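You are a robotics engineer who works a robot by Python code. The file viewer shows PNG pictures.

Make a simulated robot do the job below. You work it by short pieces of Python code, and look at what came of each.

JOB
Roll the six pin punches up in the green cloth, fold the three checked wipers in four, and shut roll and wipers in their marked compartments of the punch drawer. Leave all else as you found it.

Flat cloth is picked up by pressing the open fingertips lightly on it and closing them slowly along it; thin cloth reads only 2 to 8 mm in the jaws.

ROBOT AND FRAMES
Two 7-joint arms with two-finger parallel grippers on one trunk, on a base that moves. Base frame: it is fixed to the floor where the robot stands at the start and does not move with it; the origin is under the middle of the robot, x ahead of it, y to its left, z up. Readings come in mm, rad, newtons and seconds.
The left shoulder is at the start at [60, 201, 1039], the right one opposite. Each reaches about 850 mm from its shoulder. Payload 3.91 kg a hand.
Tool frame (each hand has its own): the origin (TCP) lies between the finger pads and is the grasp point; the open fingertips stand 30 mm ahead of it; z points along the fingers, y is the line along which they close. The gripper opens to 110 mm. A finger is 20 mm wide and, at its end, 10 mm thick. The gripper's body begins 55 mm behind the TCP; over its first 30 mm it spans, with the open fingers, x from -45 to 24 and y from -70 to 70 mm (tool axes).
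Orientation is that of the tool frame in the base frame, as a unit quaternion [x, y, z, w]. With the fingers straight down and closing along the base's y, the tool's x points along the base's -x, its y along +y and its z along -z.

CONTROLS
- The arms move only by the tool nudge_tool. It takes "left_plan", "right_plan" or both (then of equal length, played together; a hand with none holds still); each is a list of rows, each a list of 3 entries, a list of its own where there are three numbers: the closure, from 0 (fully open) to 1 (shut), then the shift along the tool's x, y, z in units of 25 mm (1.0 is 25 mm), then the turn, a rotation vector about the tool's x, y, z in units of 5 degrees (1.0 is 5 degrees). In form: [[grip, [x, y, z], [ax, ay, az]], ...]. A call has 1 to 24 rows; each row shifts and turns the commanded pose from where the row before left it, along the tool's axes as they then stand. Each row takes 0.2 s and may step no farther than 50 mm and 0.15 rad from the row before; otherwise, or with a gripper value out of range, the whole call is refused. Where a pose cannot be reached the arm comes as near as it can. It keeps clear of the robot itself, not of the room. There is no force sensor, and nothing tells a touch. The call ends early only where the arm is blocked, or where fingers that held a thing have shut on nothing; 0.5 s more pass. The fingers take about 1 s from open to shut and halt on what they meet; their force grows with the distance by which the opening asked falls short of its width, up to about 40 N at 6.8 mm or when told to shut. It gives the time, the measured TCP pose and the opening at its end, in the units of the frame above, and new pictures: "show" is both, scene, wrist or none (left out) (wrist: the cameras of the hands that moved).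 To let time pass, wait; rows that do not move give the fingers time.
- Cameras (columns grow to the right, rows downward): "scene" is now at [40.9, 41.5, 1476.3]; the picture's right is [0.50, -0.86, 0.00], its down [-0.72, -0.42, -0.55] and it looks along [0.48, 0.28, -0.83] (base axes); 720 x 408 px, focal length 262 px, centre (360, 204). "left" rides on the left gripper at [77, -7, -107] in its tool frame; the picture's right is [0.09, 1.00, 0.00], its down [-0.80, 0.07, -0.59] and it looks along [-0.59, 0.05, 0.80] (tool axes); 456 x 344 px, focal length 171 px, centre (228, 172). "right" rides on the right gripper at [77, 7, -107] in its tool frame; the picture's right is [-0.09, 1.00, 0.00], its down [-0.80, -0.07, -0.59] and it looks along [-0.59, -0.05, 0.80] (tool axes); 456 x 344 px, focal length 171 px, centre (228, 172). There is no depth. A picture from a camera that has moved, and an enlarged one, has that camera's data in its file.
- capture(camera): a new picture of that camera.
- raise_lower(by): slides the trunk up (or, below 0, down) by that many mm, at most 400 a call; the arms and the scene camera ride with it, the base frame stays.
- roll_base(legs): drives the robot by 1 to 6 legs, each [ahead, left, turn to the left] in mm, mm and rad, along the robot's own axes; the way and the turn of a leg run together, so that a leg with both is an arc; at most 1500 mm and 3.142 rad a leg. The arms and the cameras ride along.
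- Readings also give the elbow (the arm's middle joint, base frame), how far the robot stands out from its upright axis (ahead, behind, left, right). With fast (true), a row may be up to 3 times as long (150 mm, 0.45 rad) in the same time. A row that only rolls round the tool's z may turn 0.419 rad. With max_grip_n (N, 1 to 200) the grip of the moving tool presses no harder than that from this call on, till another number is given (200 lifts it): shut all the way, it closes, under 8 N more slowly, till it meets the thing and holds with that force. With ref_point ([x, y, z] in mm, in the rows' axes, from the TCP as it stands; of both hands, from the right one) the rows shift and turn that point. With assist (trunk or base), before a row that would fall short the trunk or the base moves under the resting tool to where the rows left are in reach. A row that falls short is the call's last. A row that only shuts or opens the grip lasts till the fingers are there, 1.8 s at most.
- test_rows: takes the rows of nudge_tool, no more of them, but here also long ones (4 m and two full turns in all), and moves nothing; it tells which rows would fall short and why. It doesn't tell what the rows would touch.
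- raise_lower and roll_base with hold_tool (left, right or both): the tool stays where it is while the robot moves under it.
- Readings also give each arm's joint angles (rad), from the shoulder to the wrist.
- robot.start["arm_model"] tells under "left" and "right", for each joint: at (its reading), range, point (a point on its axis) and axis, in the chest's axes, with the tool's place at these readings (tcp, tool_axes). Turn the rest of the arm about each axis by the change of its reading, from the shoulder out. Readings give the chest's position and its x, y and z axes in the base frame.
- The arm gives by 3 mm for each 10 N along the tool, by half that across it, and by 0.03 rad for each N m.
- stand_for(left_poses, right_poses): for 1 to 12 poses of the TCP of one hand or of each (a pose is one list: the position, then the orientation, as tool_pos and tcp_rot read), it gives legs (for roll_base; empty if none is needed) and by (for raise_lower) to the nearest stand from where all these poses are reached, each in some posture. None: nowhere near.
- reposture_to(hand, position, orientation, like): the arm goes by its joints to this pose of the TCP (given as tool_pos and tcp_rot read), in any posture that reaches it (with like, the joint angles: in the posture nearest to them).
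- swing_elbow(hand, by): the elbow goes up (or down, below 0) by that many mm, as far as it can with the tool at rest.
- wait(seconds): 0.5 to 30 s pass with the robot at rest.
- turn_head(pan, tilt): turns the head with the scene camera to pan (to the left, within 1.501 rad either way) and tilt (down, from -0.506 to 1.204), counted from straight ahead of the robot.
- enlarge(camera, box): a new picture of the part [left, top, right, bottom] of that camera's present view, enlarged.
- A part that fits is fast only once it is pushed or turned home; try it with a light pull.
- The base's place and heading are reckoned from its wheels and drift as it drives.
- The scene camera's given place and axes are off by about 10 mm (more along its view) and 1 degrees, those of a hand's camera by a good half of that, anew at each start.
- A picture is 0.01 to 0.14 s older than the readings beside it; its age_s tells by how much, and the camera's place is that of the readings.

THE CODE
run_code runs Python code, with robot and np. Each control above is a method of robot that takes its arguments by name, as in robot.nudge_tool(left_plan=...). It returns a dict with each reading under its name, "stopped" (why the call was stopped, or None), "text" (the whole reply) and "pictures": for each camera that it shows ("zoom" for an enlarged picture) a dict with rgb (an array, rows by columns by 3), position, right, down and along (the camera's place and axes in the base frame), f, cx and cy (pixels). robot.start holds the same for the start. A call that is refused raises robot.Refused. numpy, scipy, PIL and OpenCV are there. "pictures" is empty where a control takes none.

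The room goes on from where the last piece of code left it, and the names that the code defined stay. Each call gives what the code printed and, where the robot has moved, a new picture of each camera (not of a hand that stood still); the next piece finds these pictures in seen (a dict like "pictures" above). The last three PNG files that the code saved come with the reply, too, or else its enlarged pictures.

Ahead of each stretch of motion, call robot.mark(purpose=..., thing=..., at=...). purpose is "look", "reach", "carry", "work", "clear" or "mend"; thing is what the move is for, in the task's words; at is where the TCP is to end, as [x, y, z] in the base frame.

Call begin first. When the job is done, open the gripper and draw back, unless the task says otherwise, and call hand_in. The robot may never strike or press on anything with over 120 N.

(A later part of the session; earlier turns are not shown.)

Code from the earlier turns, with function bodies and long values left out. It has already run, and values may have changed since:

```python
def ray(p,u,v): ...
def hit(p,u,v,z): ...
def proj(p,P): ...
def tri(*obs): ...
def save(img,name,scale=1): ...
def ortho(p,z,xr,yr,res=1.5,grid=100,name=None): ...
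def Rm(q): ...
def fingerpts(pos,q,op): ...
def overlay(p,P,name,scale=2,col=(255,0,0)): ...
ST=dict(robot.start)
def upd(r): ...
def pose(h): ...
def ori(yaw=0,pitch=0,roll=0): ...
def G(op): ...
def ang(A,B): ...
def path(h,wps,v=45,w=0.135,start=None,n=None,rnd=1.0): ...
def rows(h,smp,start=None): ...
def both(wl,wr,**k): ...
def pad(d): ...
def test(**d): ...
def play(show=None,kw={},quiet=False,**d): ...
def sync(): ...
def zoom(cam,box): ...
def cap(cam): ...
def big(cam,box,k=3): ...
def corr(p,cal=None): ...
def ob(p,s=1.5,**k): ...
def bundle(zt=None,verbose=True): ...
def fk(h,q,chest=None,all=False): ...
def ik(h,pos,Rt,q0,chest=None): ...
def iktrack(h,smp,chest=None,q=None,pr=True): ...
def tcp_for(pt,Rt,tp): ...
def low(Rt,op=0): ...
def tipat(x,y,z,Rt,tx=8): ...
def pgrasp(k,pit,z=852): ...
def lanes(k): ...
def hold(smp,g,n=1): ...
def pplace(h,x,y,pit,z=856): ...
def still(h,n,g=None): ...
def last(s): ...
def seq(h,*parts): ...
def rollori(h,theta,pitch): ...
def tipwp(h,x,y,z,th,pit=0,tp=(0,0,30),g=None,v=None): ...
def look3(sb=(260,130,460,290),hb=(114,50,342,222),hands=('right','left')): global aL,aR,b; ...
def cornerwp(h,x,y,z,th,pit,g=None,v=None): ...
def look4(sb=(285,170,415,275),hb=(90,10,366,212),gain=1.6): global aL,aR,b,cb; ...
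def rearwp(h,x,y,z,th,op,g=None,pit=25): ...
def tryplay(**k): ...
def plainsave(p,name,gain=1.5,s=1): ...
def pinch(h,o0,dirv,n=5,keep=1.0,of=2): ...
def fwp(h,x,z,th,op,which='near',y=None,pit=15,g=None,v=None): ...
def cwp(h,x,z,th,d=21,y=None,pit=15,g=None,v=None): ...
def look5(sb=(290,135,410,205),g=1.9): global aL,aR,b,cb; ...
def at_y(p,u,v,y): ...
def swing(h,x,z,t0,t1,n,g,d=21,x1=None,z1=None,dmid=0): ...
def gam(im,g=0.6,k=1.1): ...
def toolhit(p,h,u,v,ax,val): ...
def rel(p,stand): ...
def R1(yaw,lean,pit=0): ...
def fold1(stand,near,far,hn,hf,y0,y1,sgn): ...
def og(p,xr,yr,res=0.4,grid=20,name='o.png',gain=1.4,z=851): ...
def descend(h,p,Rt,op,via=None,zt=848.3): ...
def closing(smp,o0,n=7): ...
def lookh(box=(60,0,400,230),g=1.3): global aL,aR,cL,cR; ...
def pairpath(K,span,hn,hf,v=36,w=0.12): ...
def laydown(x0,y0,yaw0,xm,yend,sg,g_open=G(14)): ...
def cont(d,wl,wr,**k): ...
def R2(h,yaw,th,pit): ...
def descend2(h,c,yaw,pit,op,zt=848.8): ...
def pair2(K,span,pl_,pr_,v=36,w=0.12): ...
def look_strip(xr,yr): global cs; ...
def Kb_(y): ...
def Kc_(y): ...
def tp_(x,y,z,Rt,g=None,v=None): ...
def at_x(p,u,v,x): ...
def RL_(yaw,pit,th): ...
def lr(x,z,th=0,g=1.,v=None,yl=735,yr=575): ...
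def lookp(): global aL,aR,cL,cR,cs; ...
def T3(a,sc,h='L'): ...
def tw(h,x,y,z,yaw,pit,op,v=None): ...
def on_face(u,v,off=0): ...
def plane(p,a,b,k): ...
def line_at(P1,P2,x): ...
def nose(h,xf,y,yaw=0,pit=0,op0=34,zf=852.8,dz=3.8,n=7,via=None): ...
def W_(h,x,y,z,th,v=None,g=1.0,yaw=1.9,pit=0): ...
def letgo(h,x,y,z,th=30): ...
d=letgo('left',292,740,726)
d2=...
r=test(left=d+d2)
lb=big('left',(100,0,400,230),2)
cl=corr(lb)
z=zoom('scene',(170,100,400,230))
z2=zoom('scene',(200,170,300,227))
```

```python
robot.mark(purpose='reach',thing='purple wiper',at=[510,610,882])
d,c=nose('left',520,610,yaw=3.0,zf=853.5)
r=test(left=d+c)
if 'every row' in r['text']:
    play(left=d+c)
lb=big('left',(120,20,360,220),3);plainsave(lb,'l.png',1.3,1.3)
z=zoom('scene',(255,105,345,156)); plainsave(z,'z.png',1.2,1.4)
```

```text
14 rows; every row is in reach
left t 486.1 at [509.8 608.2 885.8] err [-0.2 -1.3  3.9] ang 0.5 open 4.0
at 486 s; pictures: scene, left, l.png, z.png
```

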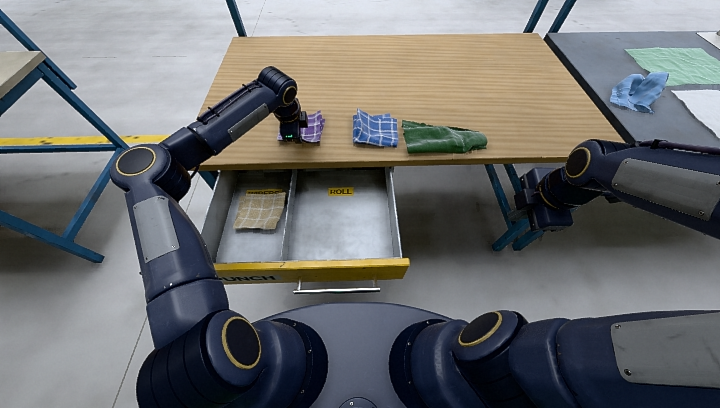

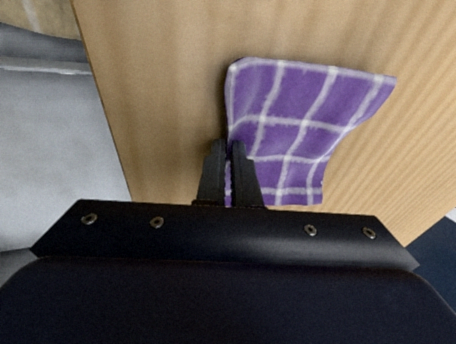

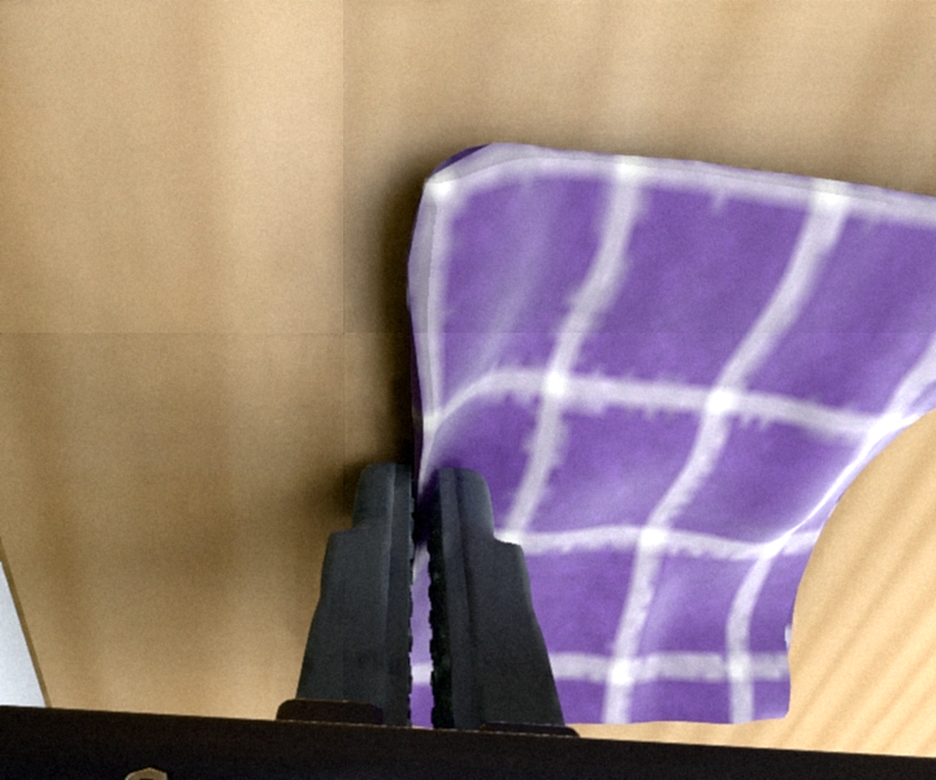

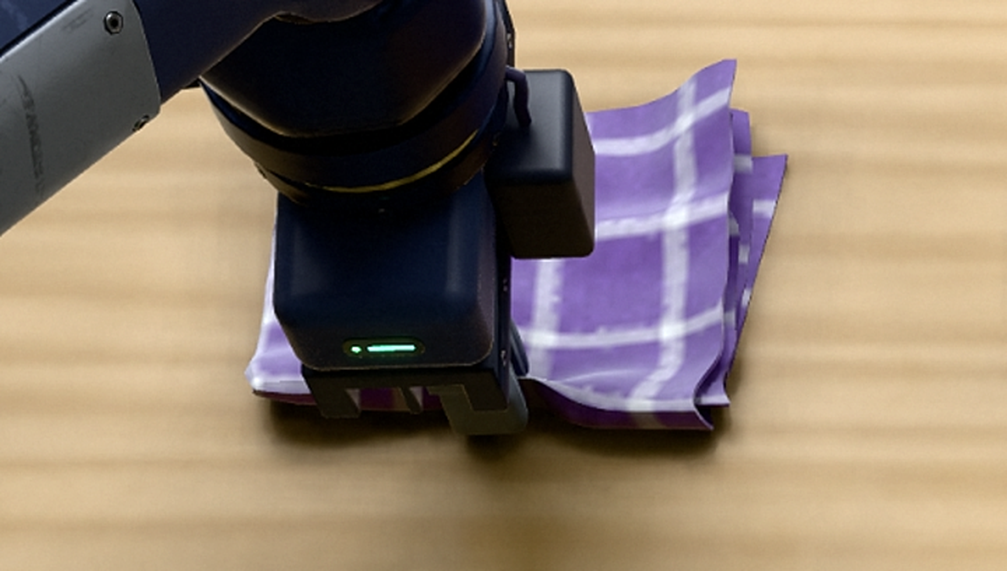

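```python
robot.mark(purpose='carry',thing='purple wiper',at=[280,744,765])
d=path('left',[W_('left',522,610,885,17,14),W_('left',535,613,950,26,20),W_('left',545,660,982,32,20),W_('left',540,735,980,36,18),W_('left',505,748,957,38,14),W_('left',460,748,925,36,16)],rnd=2)
r=test(left=d)
if 'every row' in r['text']: play(left=d)
lb=big('left',(60,0,400,230),2);plainsave(lb,'l.png',1.2,1.5)
z=zoom('scene',(200,90,340,170)); plainsave(z,'z.png',1.2,1.4)
```

```text
22 rows; every row is in reach
left t 491.4 at [442.5 747.4 949. ] err [ 0.1 -0.  -0.3] ang 0.1 open 3.0
at 491 s; pictures: scene, left, l.png, z.png
```

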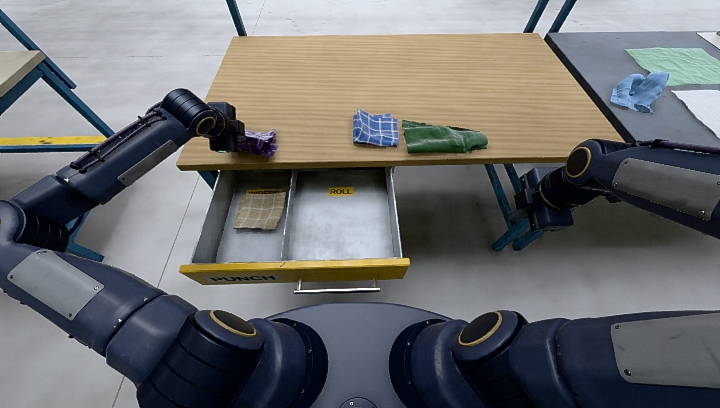

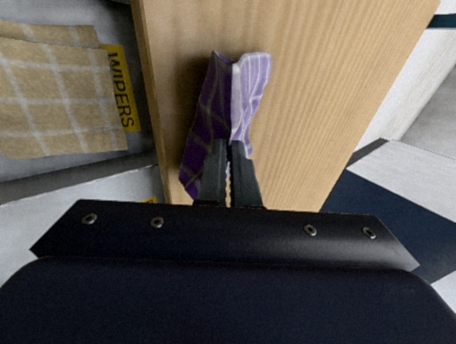

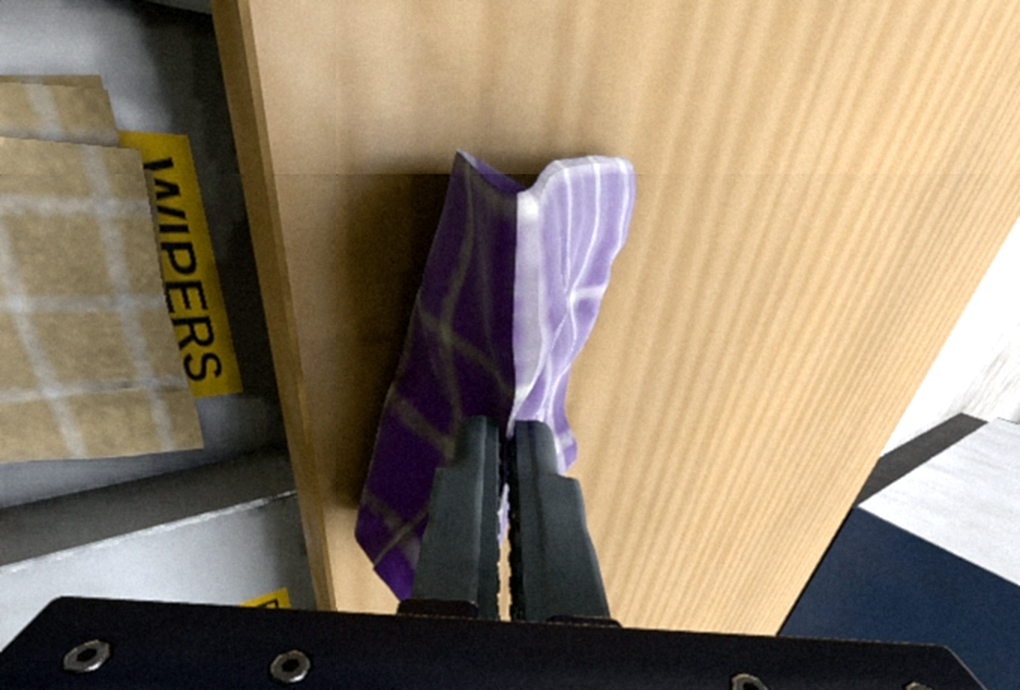

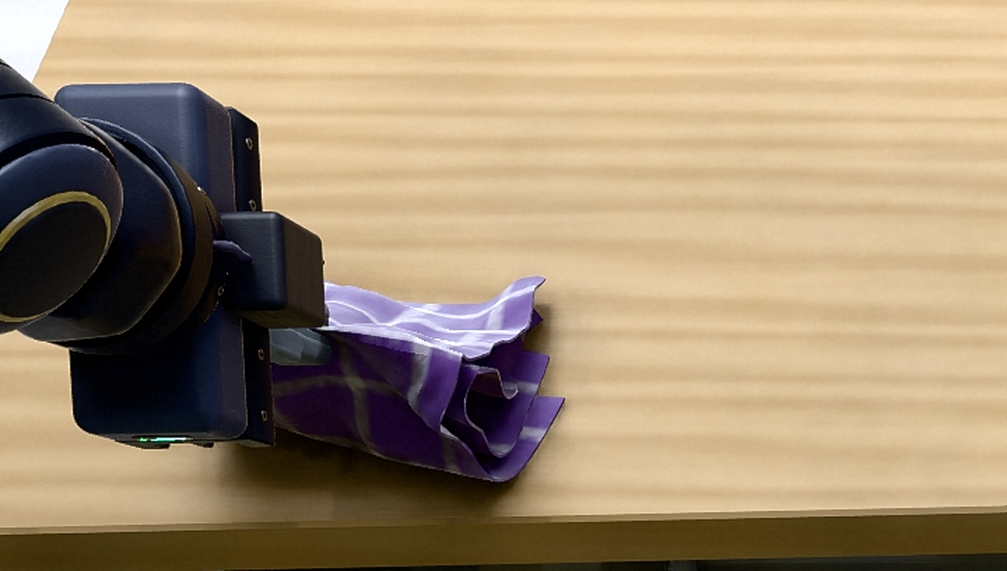

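```python
d=path('left',[W_('left',395,748,890,36,20),W_('left',352,748,815,33,20),W_('left',326,747,772,31,15),W_('left',297,746,748,30,12)],rnd=2)
r=test(left=d)
if 'every row' in r['text']: play(left=d)
lb=big('left',(60,0,400,230),2);plainsave(lb,'l.png',1.4,1.5)
z=zoom('scene',(190,160,330,240)); plainsave(z,'z.png',1.3,1.4)
```

```text
17 rows; every row is in reach
left t 495.1 at [282.3 745.8 774.2] err [0.3 0.3 0.2] ang 0.1 open 3.0
at 495 s; pictures: scene, left, l.png, z.png
```

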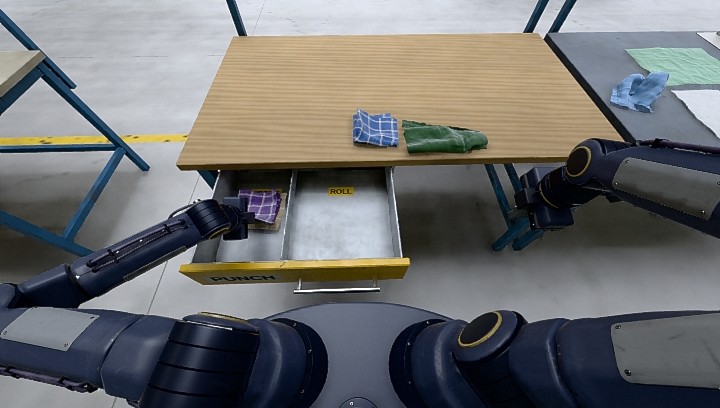

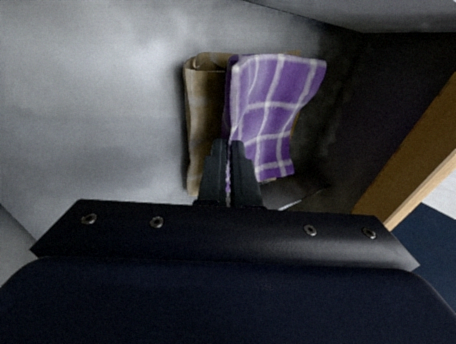

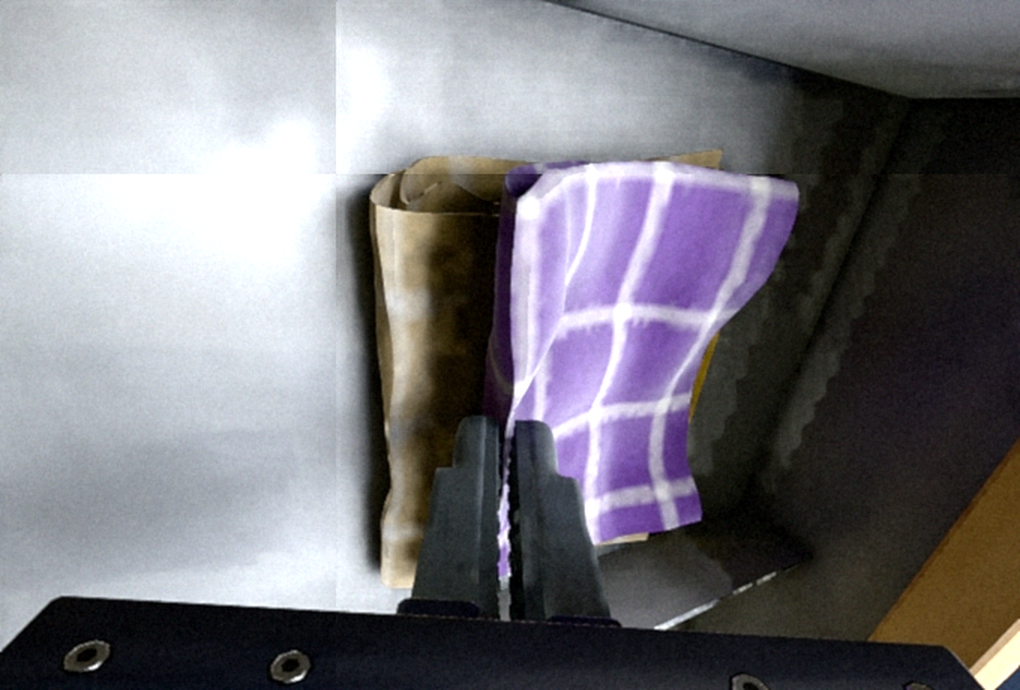

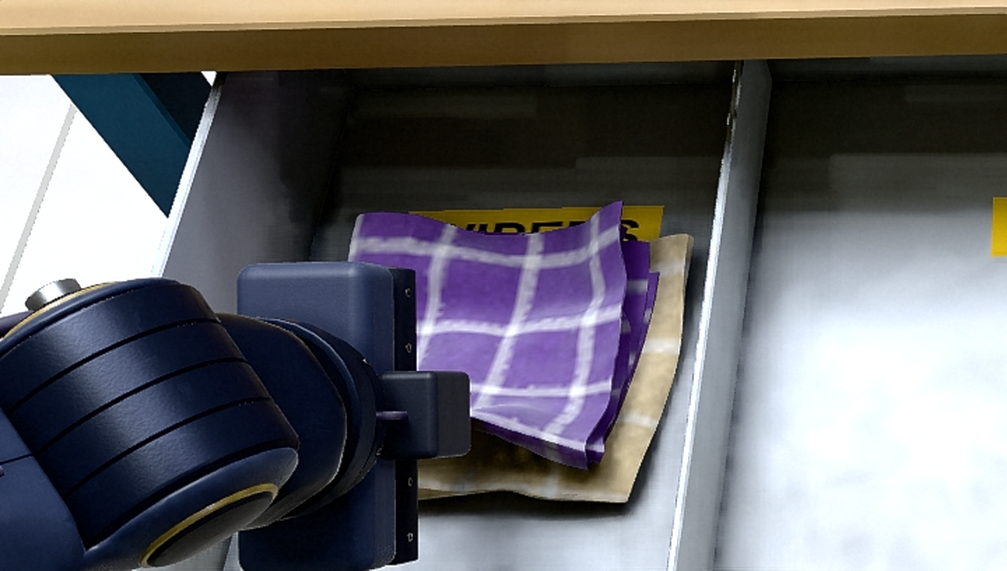

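```python
robot.mark(purpose='clear',thing='purple wiper',at=[262,745,838])
d=letgo('left',289,745,740)
d2=path('left',[W_('left',340,670,900,18,48,G(34)),W_('left',440,480,925,12,48,G(34)),W_('left',500,385,912,8,40,G(34))],start=d[-1])
r=test(left=d+d2)
if 'every row' in r['text']:
    play(left=d)
    robot.mark(purpose='reach',thing='blue wiper',at=[511,365,882])
    play(left=d2)
lb=big('left',(100,0,400,230),3);cl=corr(lb);plainsave(lb,'l.png',1.2,1.2)
og(cl,(470,670),(260,470),res=0.25,name='o.png',gain=1.2,z=858);
z=zoom('scene',(205,172,315,234)); plainsave(z,'z.png',1.3,1.5)
```

```text
23 rows; every row is in reach
left t 498.7 at [261.9 745.  837.1] err [ 0.6  0.4 -0.1] ang 0.2 open 30.0
left t 501.6 at [495.5 383.7 940.5] err [-0.3 -1.2 -1.2] ang 0.3 open 34.0
at 502 s; pictures: scene, left, l.png, o.png, z.png
```

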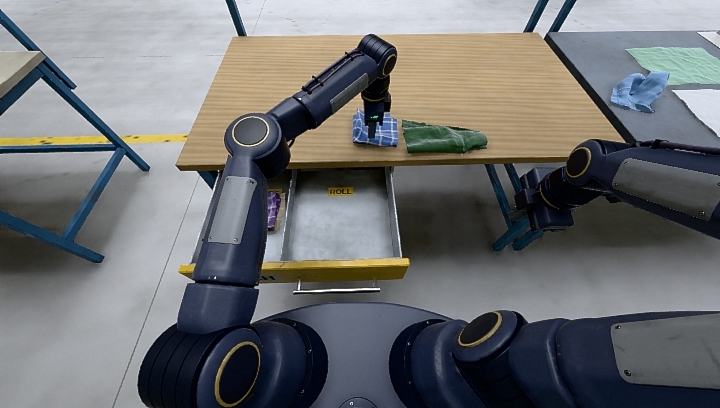

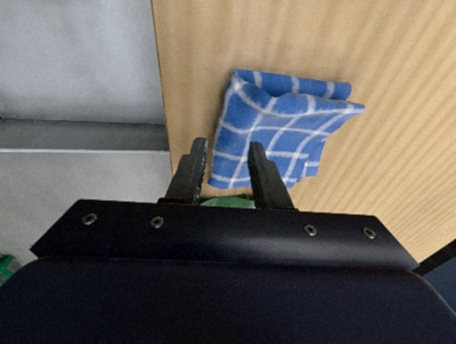

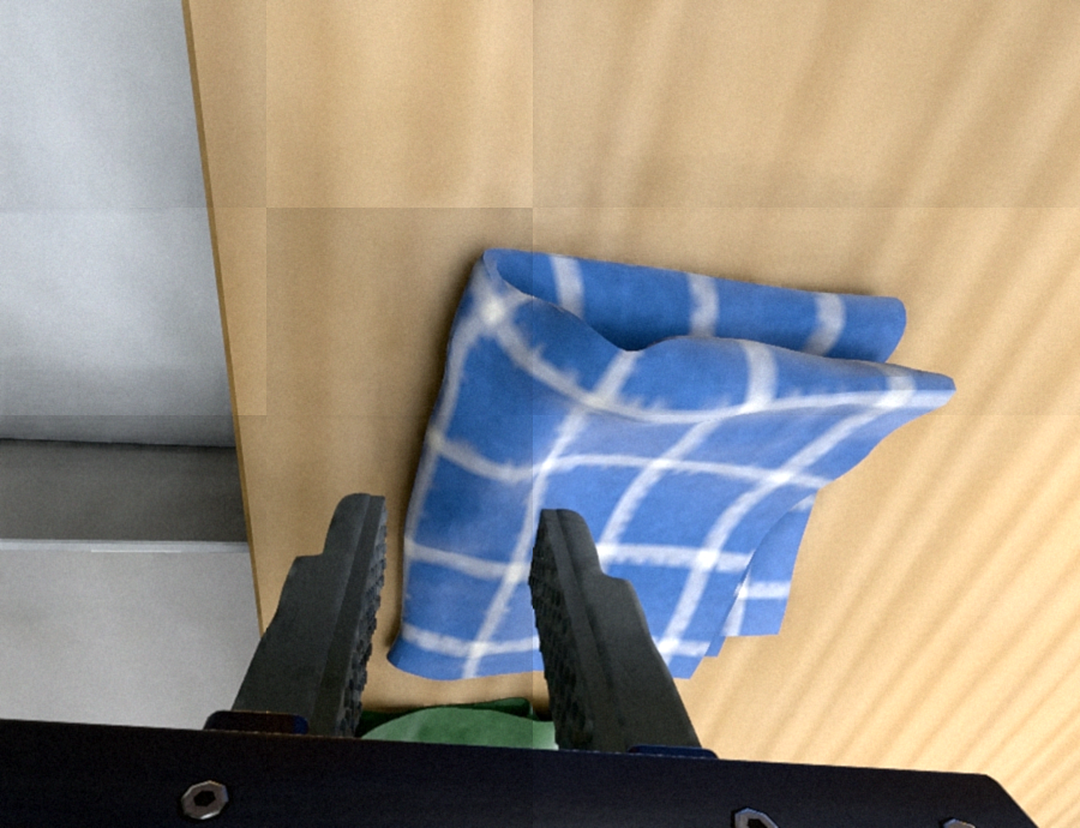

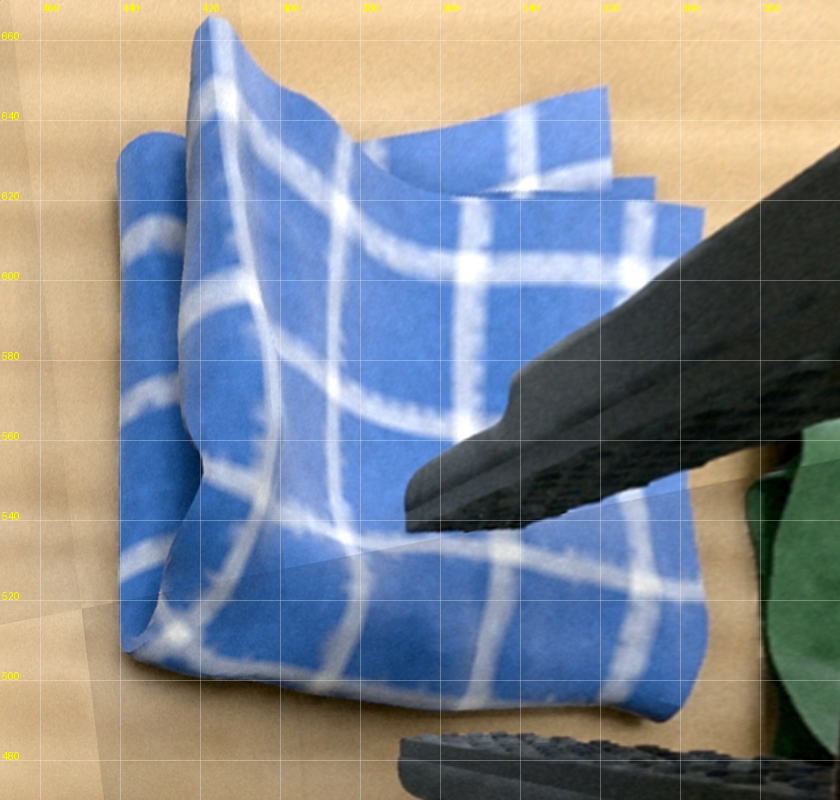

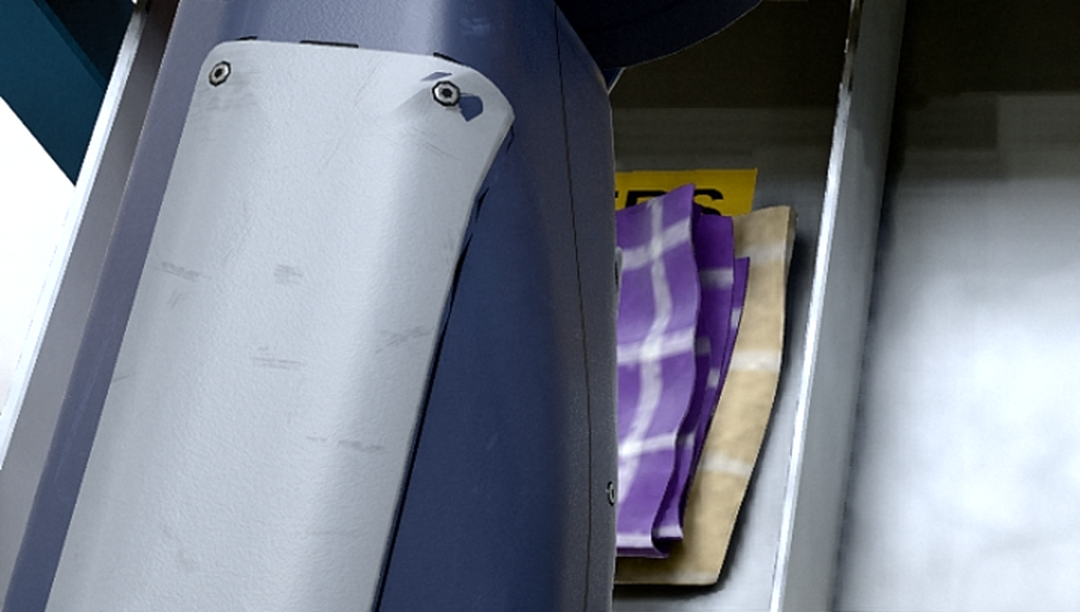

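```python
robot.mark(purpose='reach',thing='blue wiper',at=[509,368,882])
d,c=nose('left',519,368,yaw=-4.0,zf=853.5,op0=36)
r=test(left=d+c)
if 'every row' in r['text']:
    play(left=d+c)
lb=big('left',(120,20,360,220),3);plainsave(lb,'l.png',1.3,1.3)
z=zoom('scene',(335,100,425,151)); plainsave(z,'z.png',1.2,1.4)
```

```text
14 rows; every row is in reach
left t 504.9 at [509.2 367.6 883.8] err [ 0.2 -1.1  1.9] ang 0.3 open 6.0
at 505 s; pictures: scene, left, l.png, z.png
```

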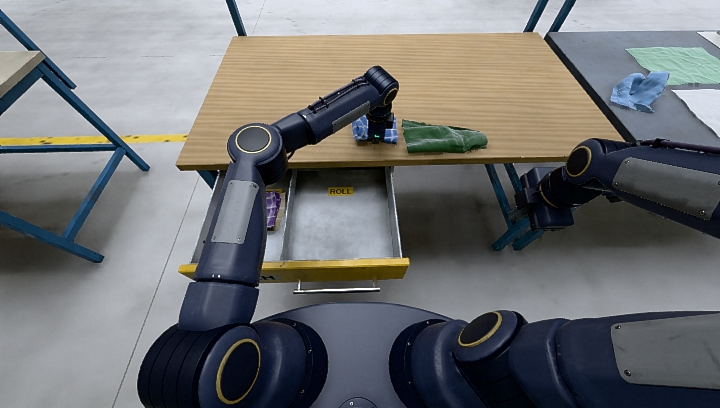

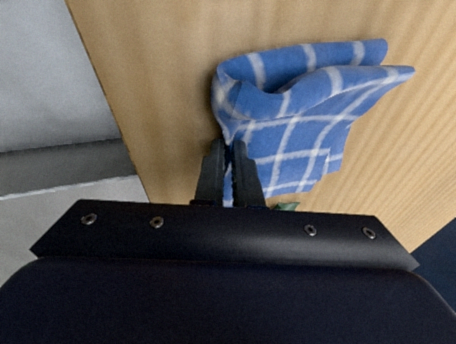

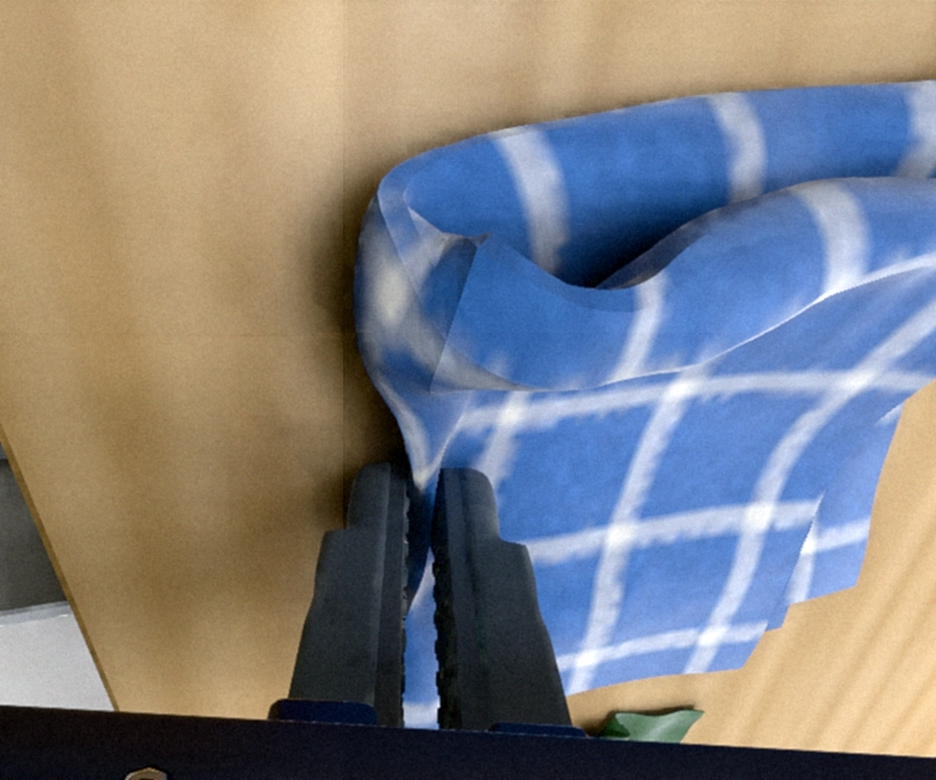

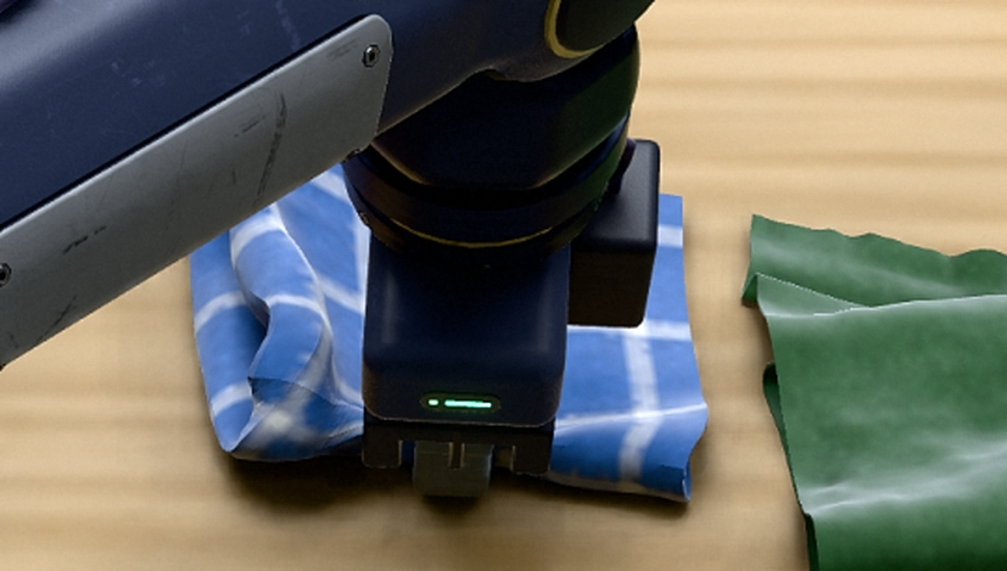

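```python
robot.mark(purpose='carry',thing='blue wiper',at=[280,744,780])
d=path('left',[W_('left',519,372,885,17,14,yaw=-4),W_('left',522,390,940,26,18,yaw=-2),W_('left',525,450,958,32,22),W_('left',522,640,958,34,30)],rnd=2)
r=test(left=d)
if 'every row' in r['text']: play(left=d)
lb=big('left',(60,0,400,230),2);plainsave(lb,'l.png',1.2,1.5)
z=zoom('scene',(235,90,345,152)); plainsave(z,'z.png',1.2,1.4)
z2=zoom('scene',(205,172,315,234)); plainsave(z2,'z2.png',1.3,1.5)
```

```text
17 rows; every row is in reach
left t 508.6 at [505.6 640.3 982.7] err [ 0.4  0.9 -0.2] ang 0.3 open 3.2
at 509 s; pictures: scene, left, l.png, z.png, z2.png
```

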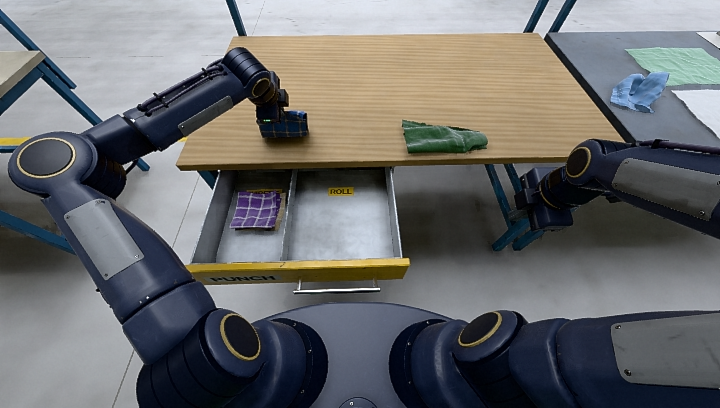

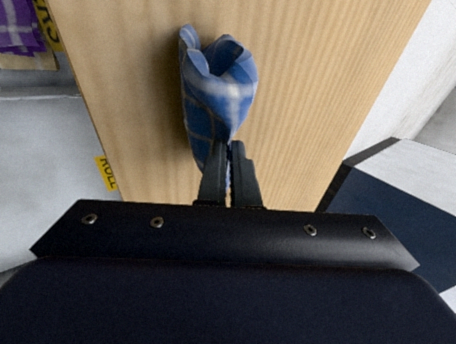

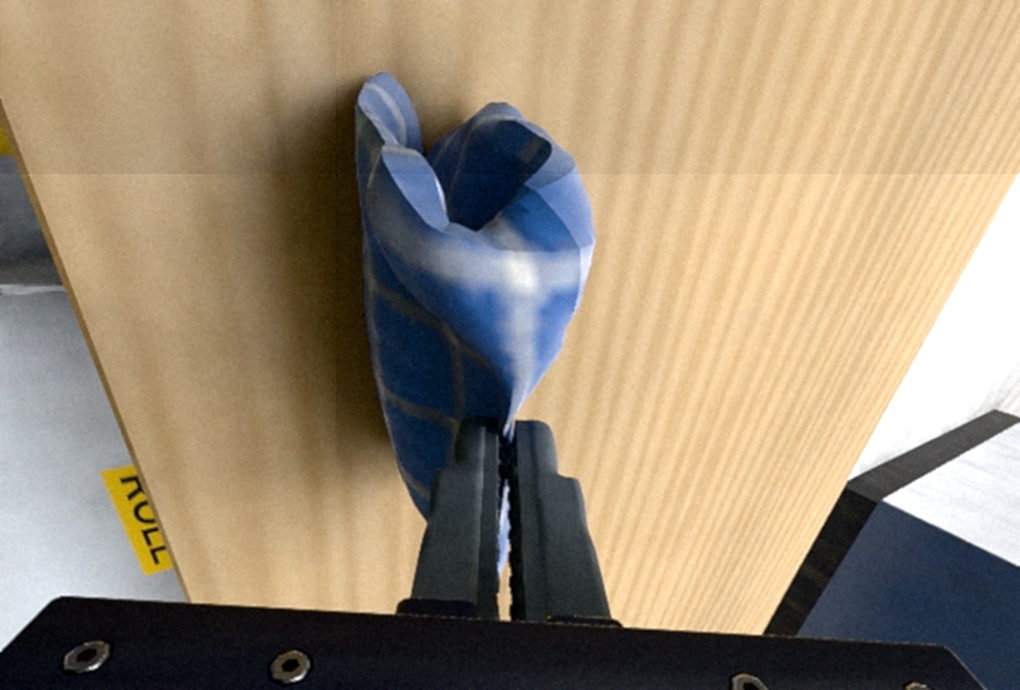

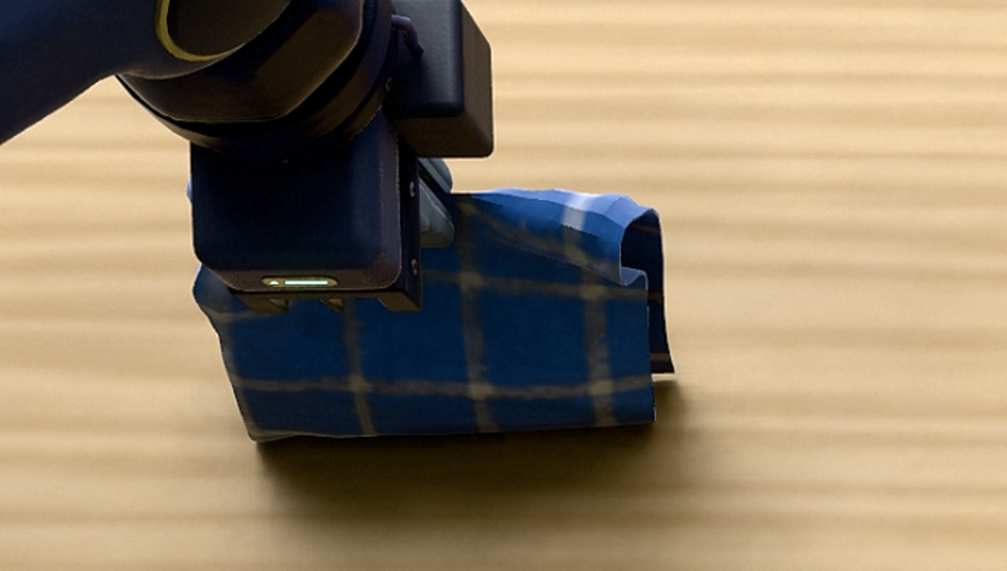

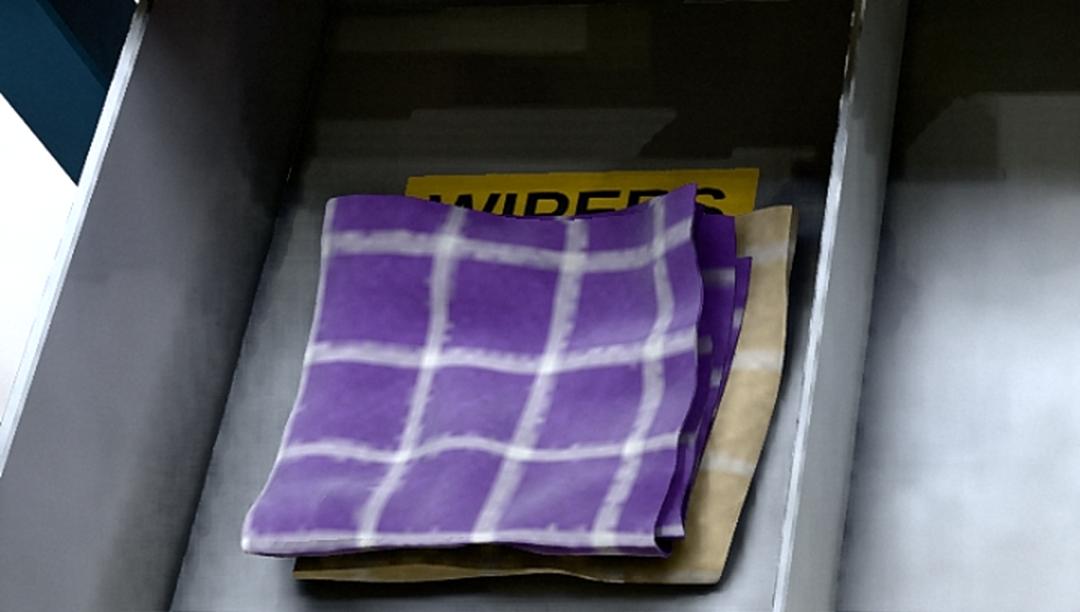

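```python
d=path('left',[W_('left',516,725,956,37,22),W_('left',490,746,938,38,16),W_('left',440,747,895,37,16)],rnd=2)
r=test(left=d)
if 'every row' in r['text']: play(left=d)
lb=big('left',(60,0,400,230),2);plainsave(lb,'l.png',1.2,1.5)
z=zoom('scene',(205,105,315,167)); plainsave(z,'z.png',1.2,1.4)
```

```text
13 rows; every row is in reach
left t 512.3 at [422.1 747.1 919.2] err [0.1 0.7 0.2] ang 0.2 open 3.2
at 512 s; pictures: scene, left, l.png, z.png
```

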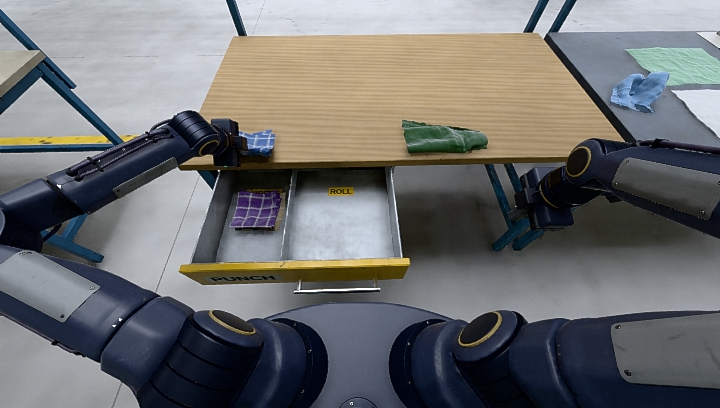

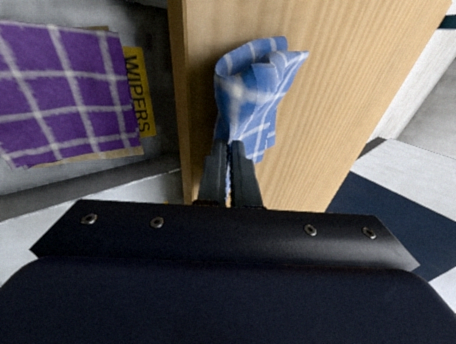

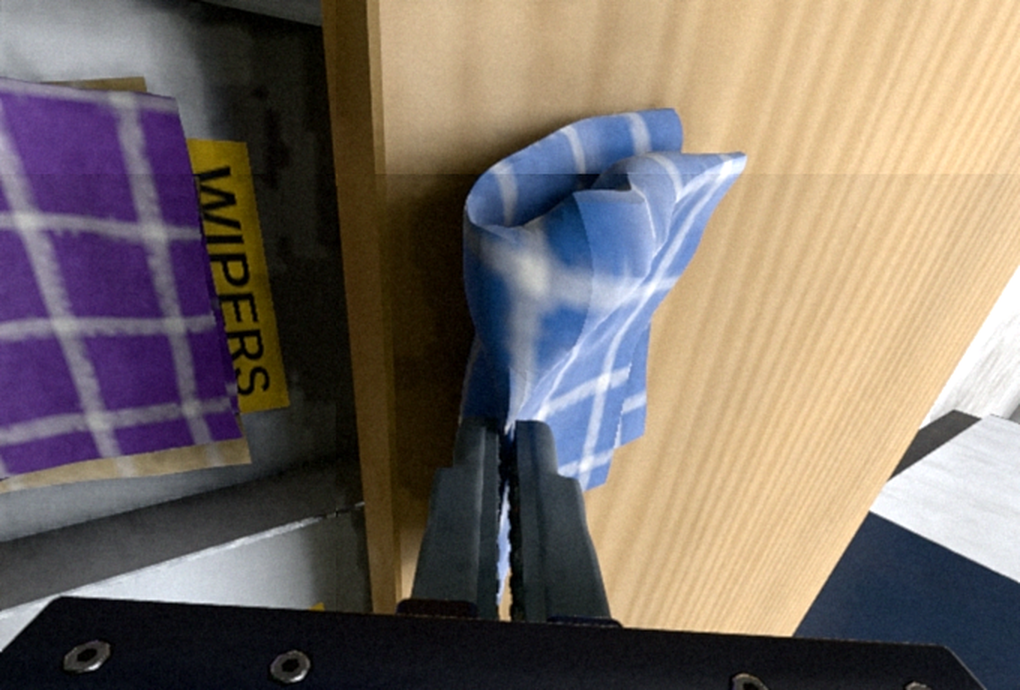

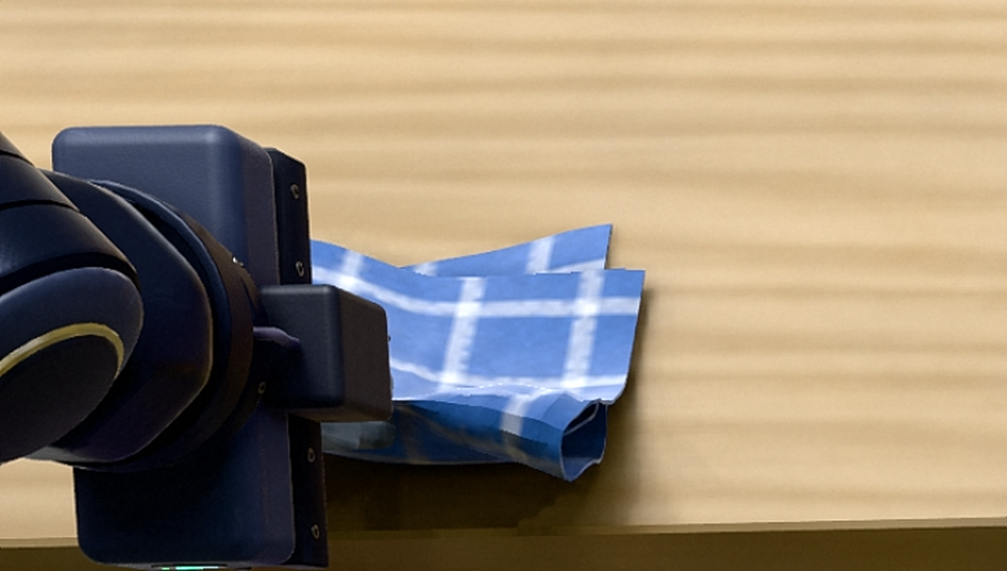

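```python
d=path('left',[W_('left',390,746,872,36,20),W_('left',350,745,815,33,20),W_('left',322,744,782,31,15),W_('left',292,744,764,30,12)],rnd=2)
r=test(left=d)
if 'every row' in r['text']: play(left=d)
lb=big('left',(60,0,400,230),2);plainsave(lb,'l.png',1.4,1.5)
z=zoom('scene',(190,160,330,240)); plainsave(z,'z.png',1.3,1.4)
```

```text
14 rows; every row is in reach
left t 515.5 at [277.4 744.  790.4] err [0.4 0.5 0.4] ang 0.2 open 3.2
at 516 s; pictures: scene, left, l.png, z.png
```

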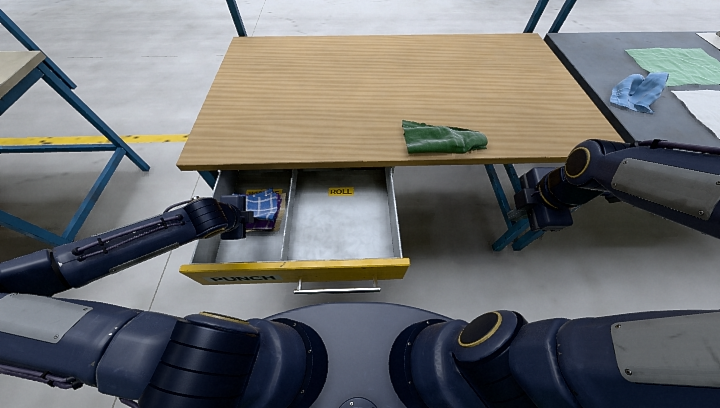

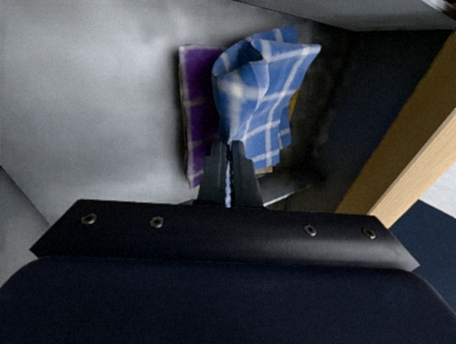

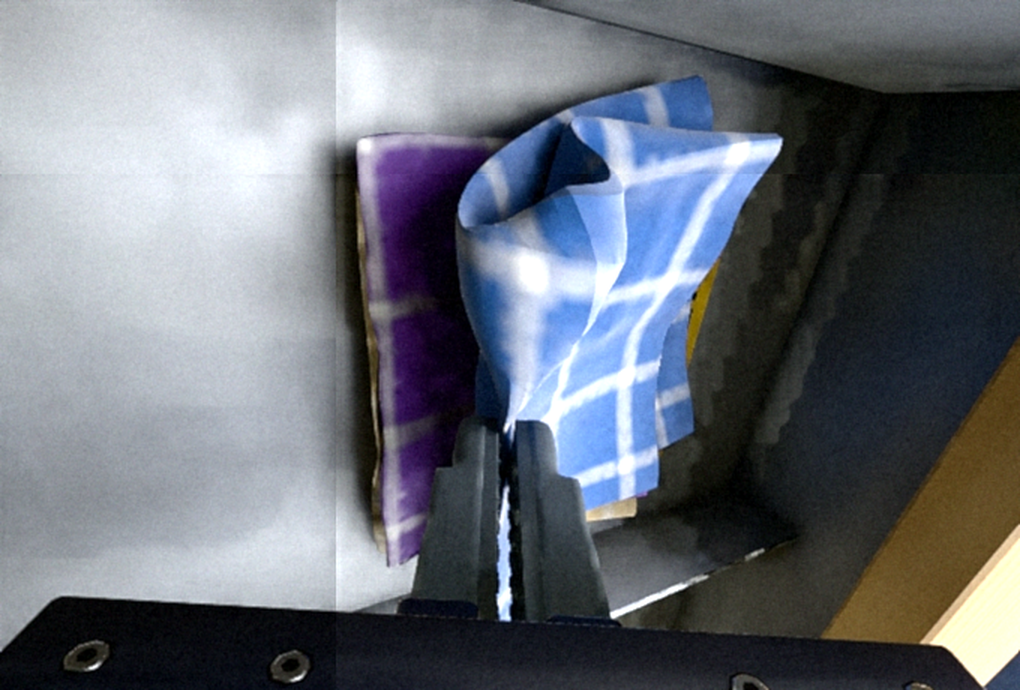

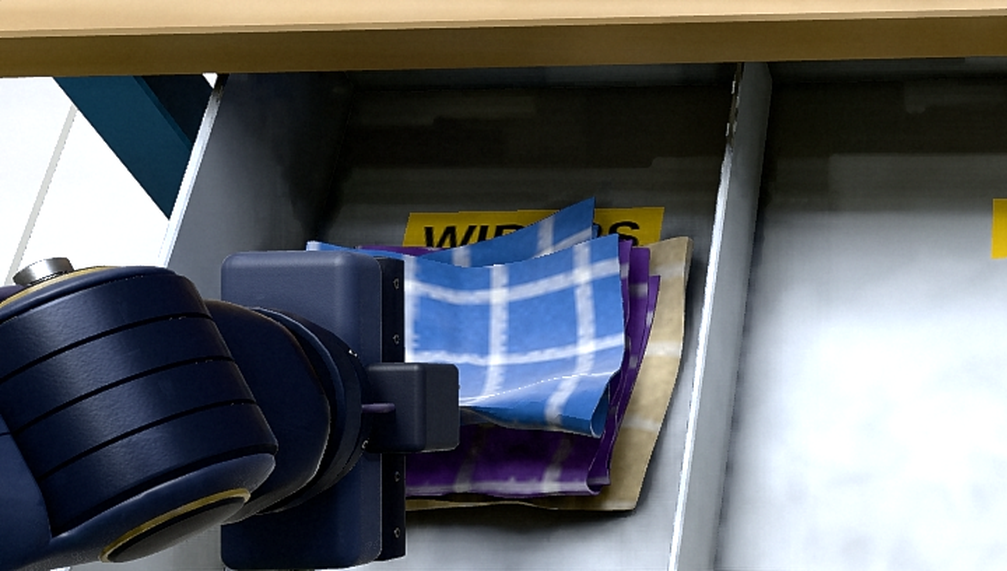

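```python
robot.mark(purpose='clear',thing='blue wiper',at=[258,738,846])
d=letgo('left',284,738,750)
d+=path('left',[W_('left',300,715,870,18,35,G(50))],start=d[-1])
r=test(left=d)
if 'every row' in r['text']: play(left=d)
lb=big('left',(130,0,420,230),3);cl=corr(lb);plainsave(lb,'l.png',1.4,1.2)
z=zoom('scene',(205,172,315,234)); plainsave(z,'z.png',1.3,1.5)
og(cl,(240,450),(640,850),res=0.25,name='o.png',gain=1.5,z=745);
```

```text
15 rows; every row is in reach
left t 520.1 at [291.2 715.9 898.4] err [ 0.5  1.2 -0.1] ang 0.2 open 50.2
at 520 s; pictures: scene, left, l.png, z.png, o.png
```

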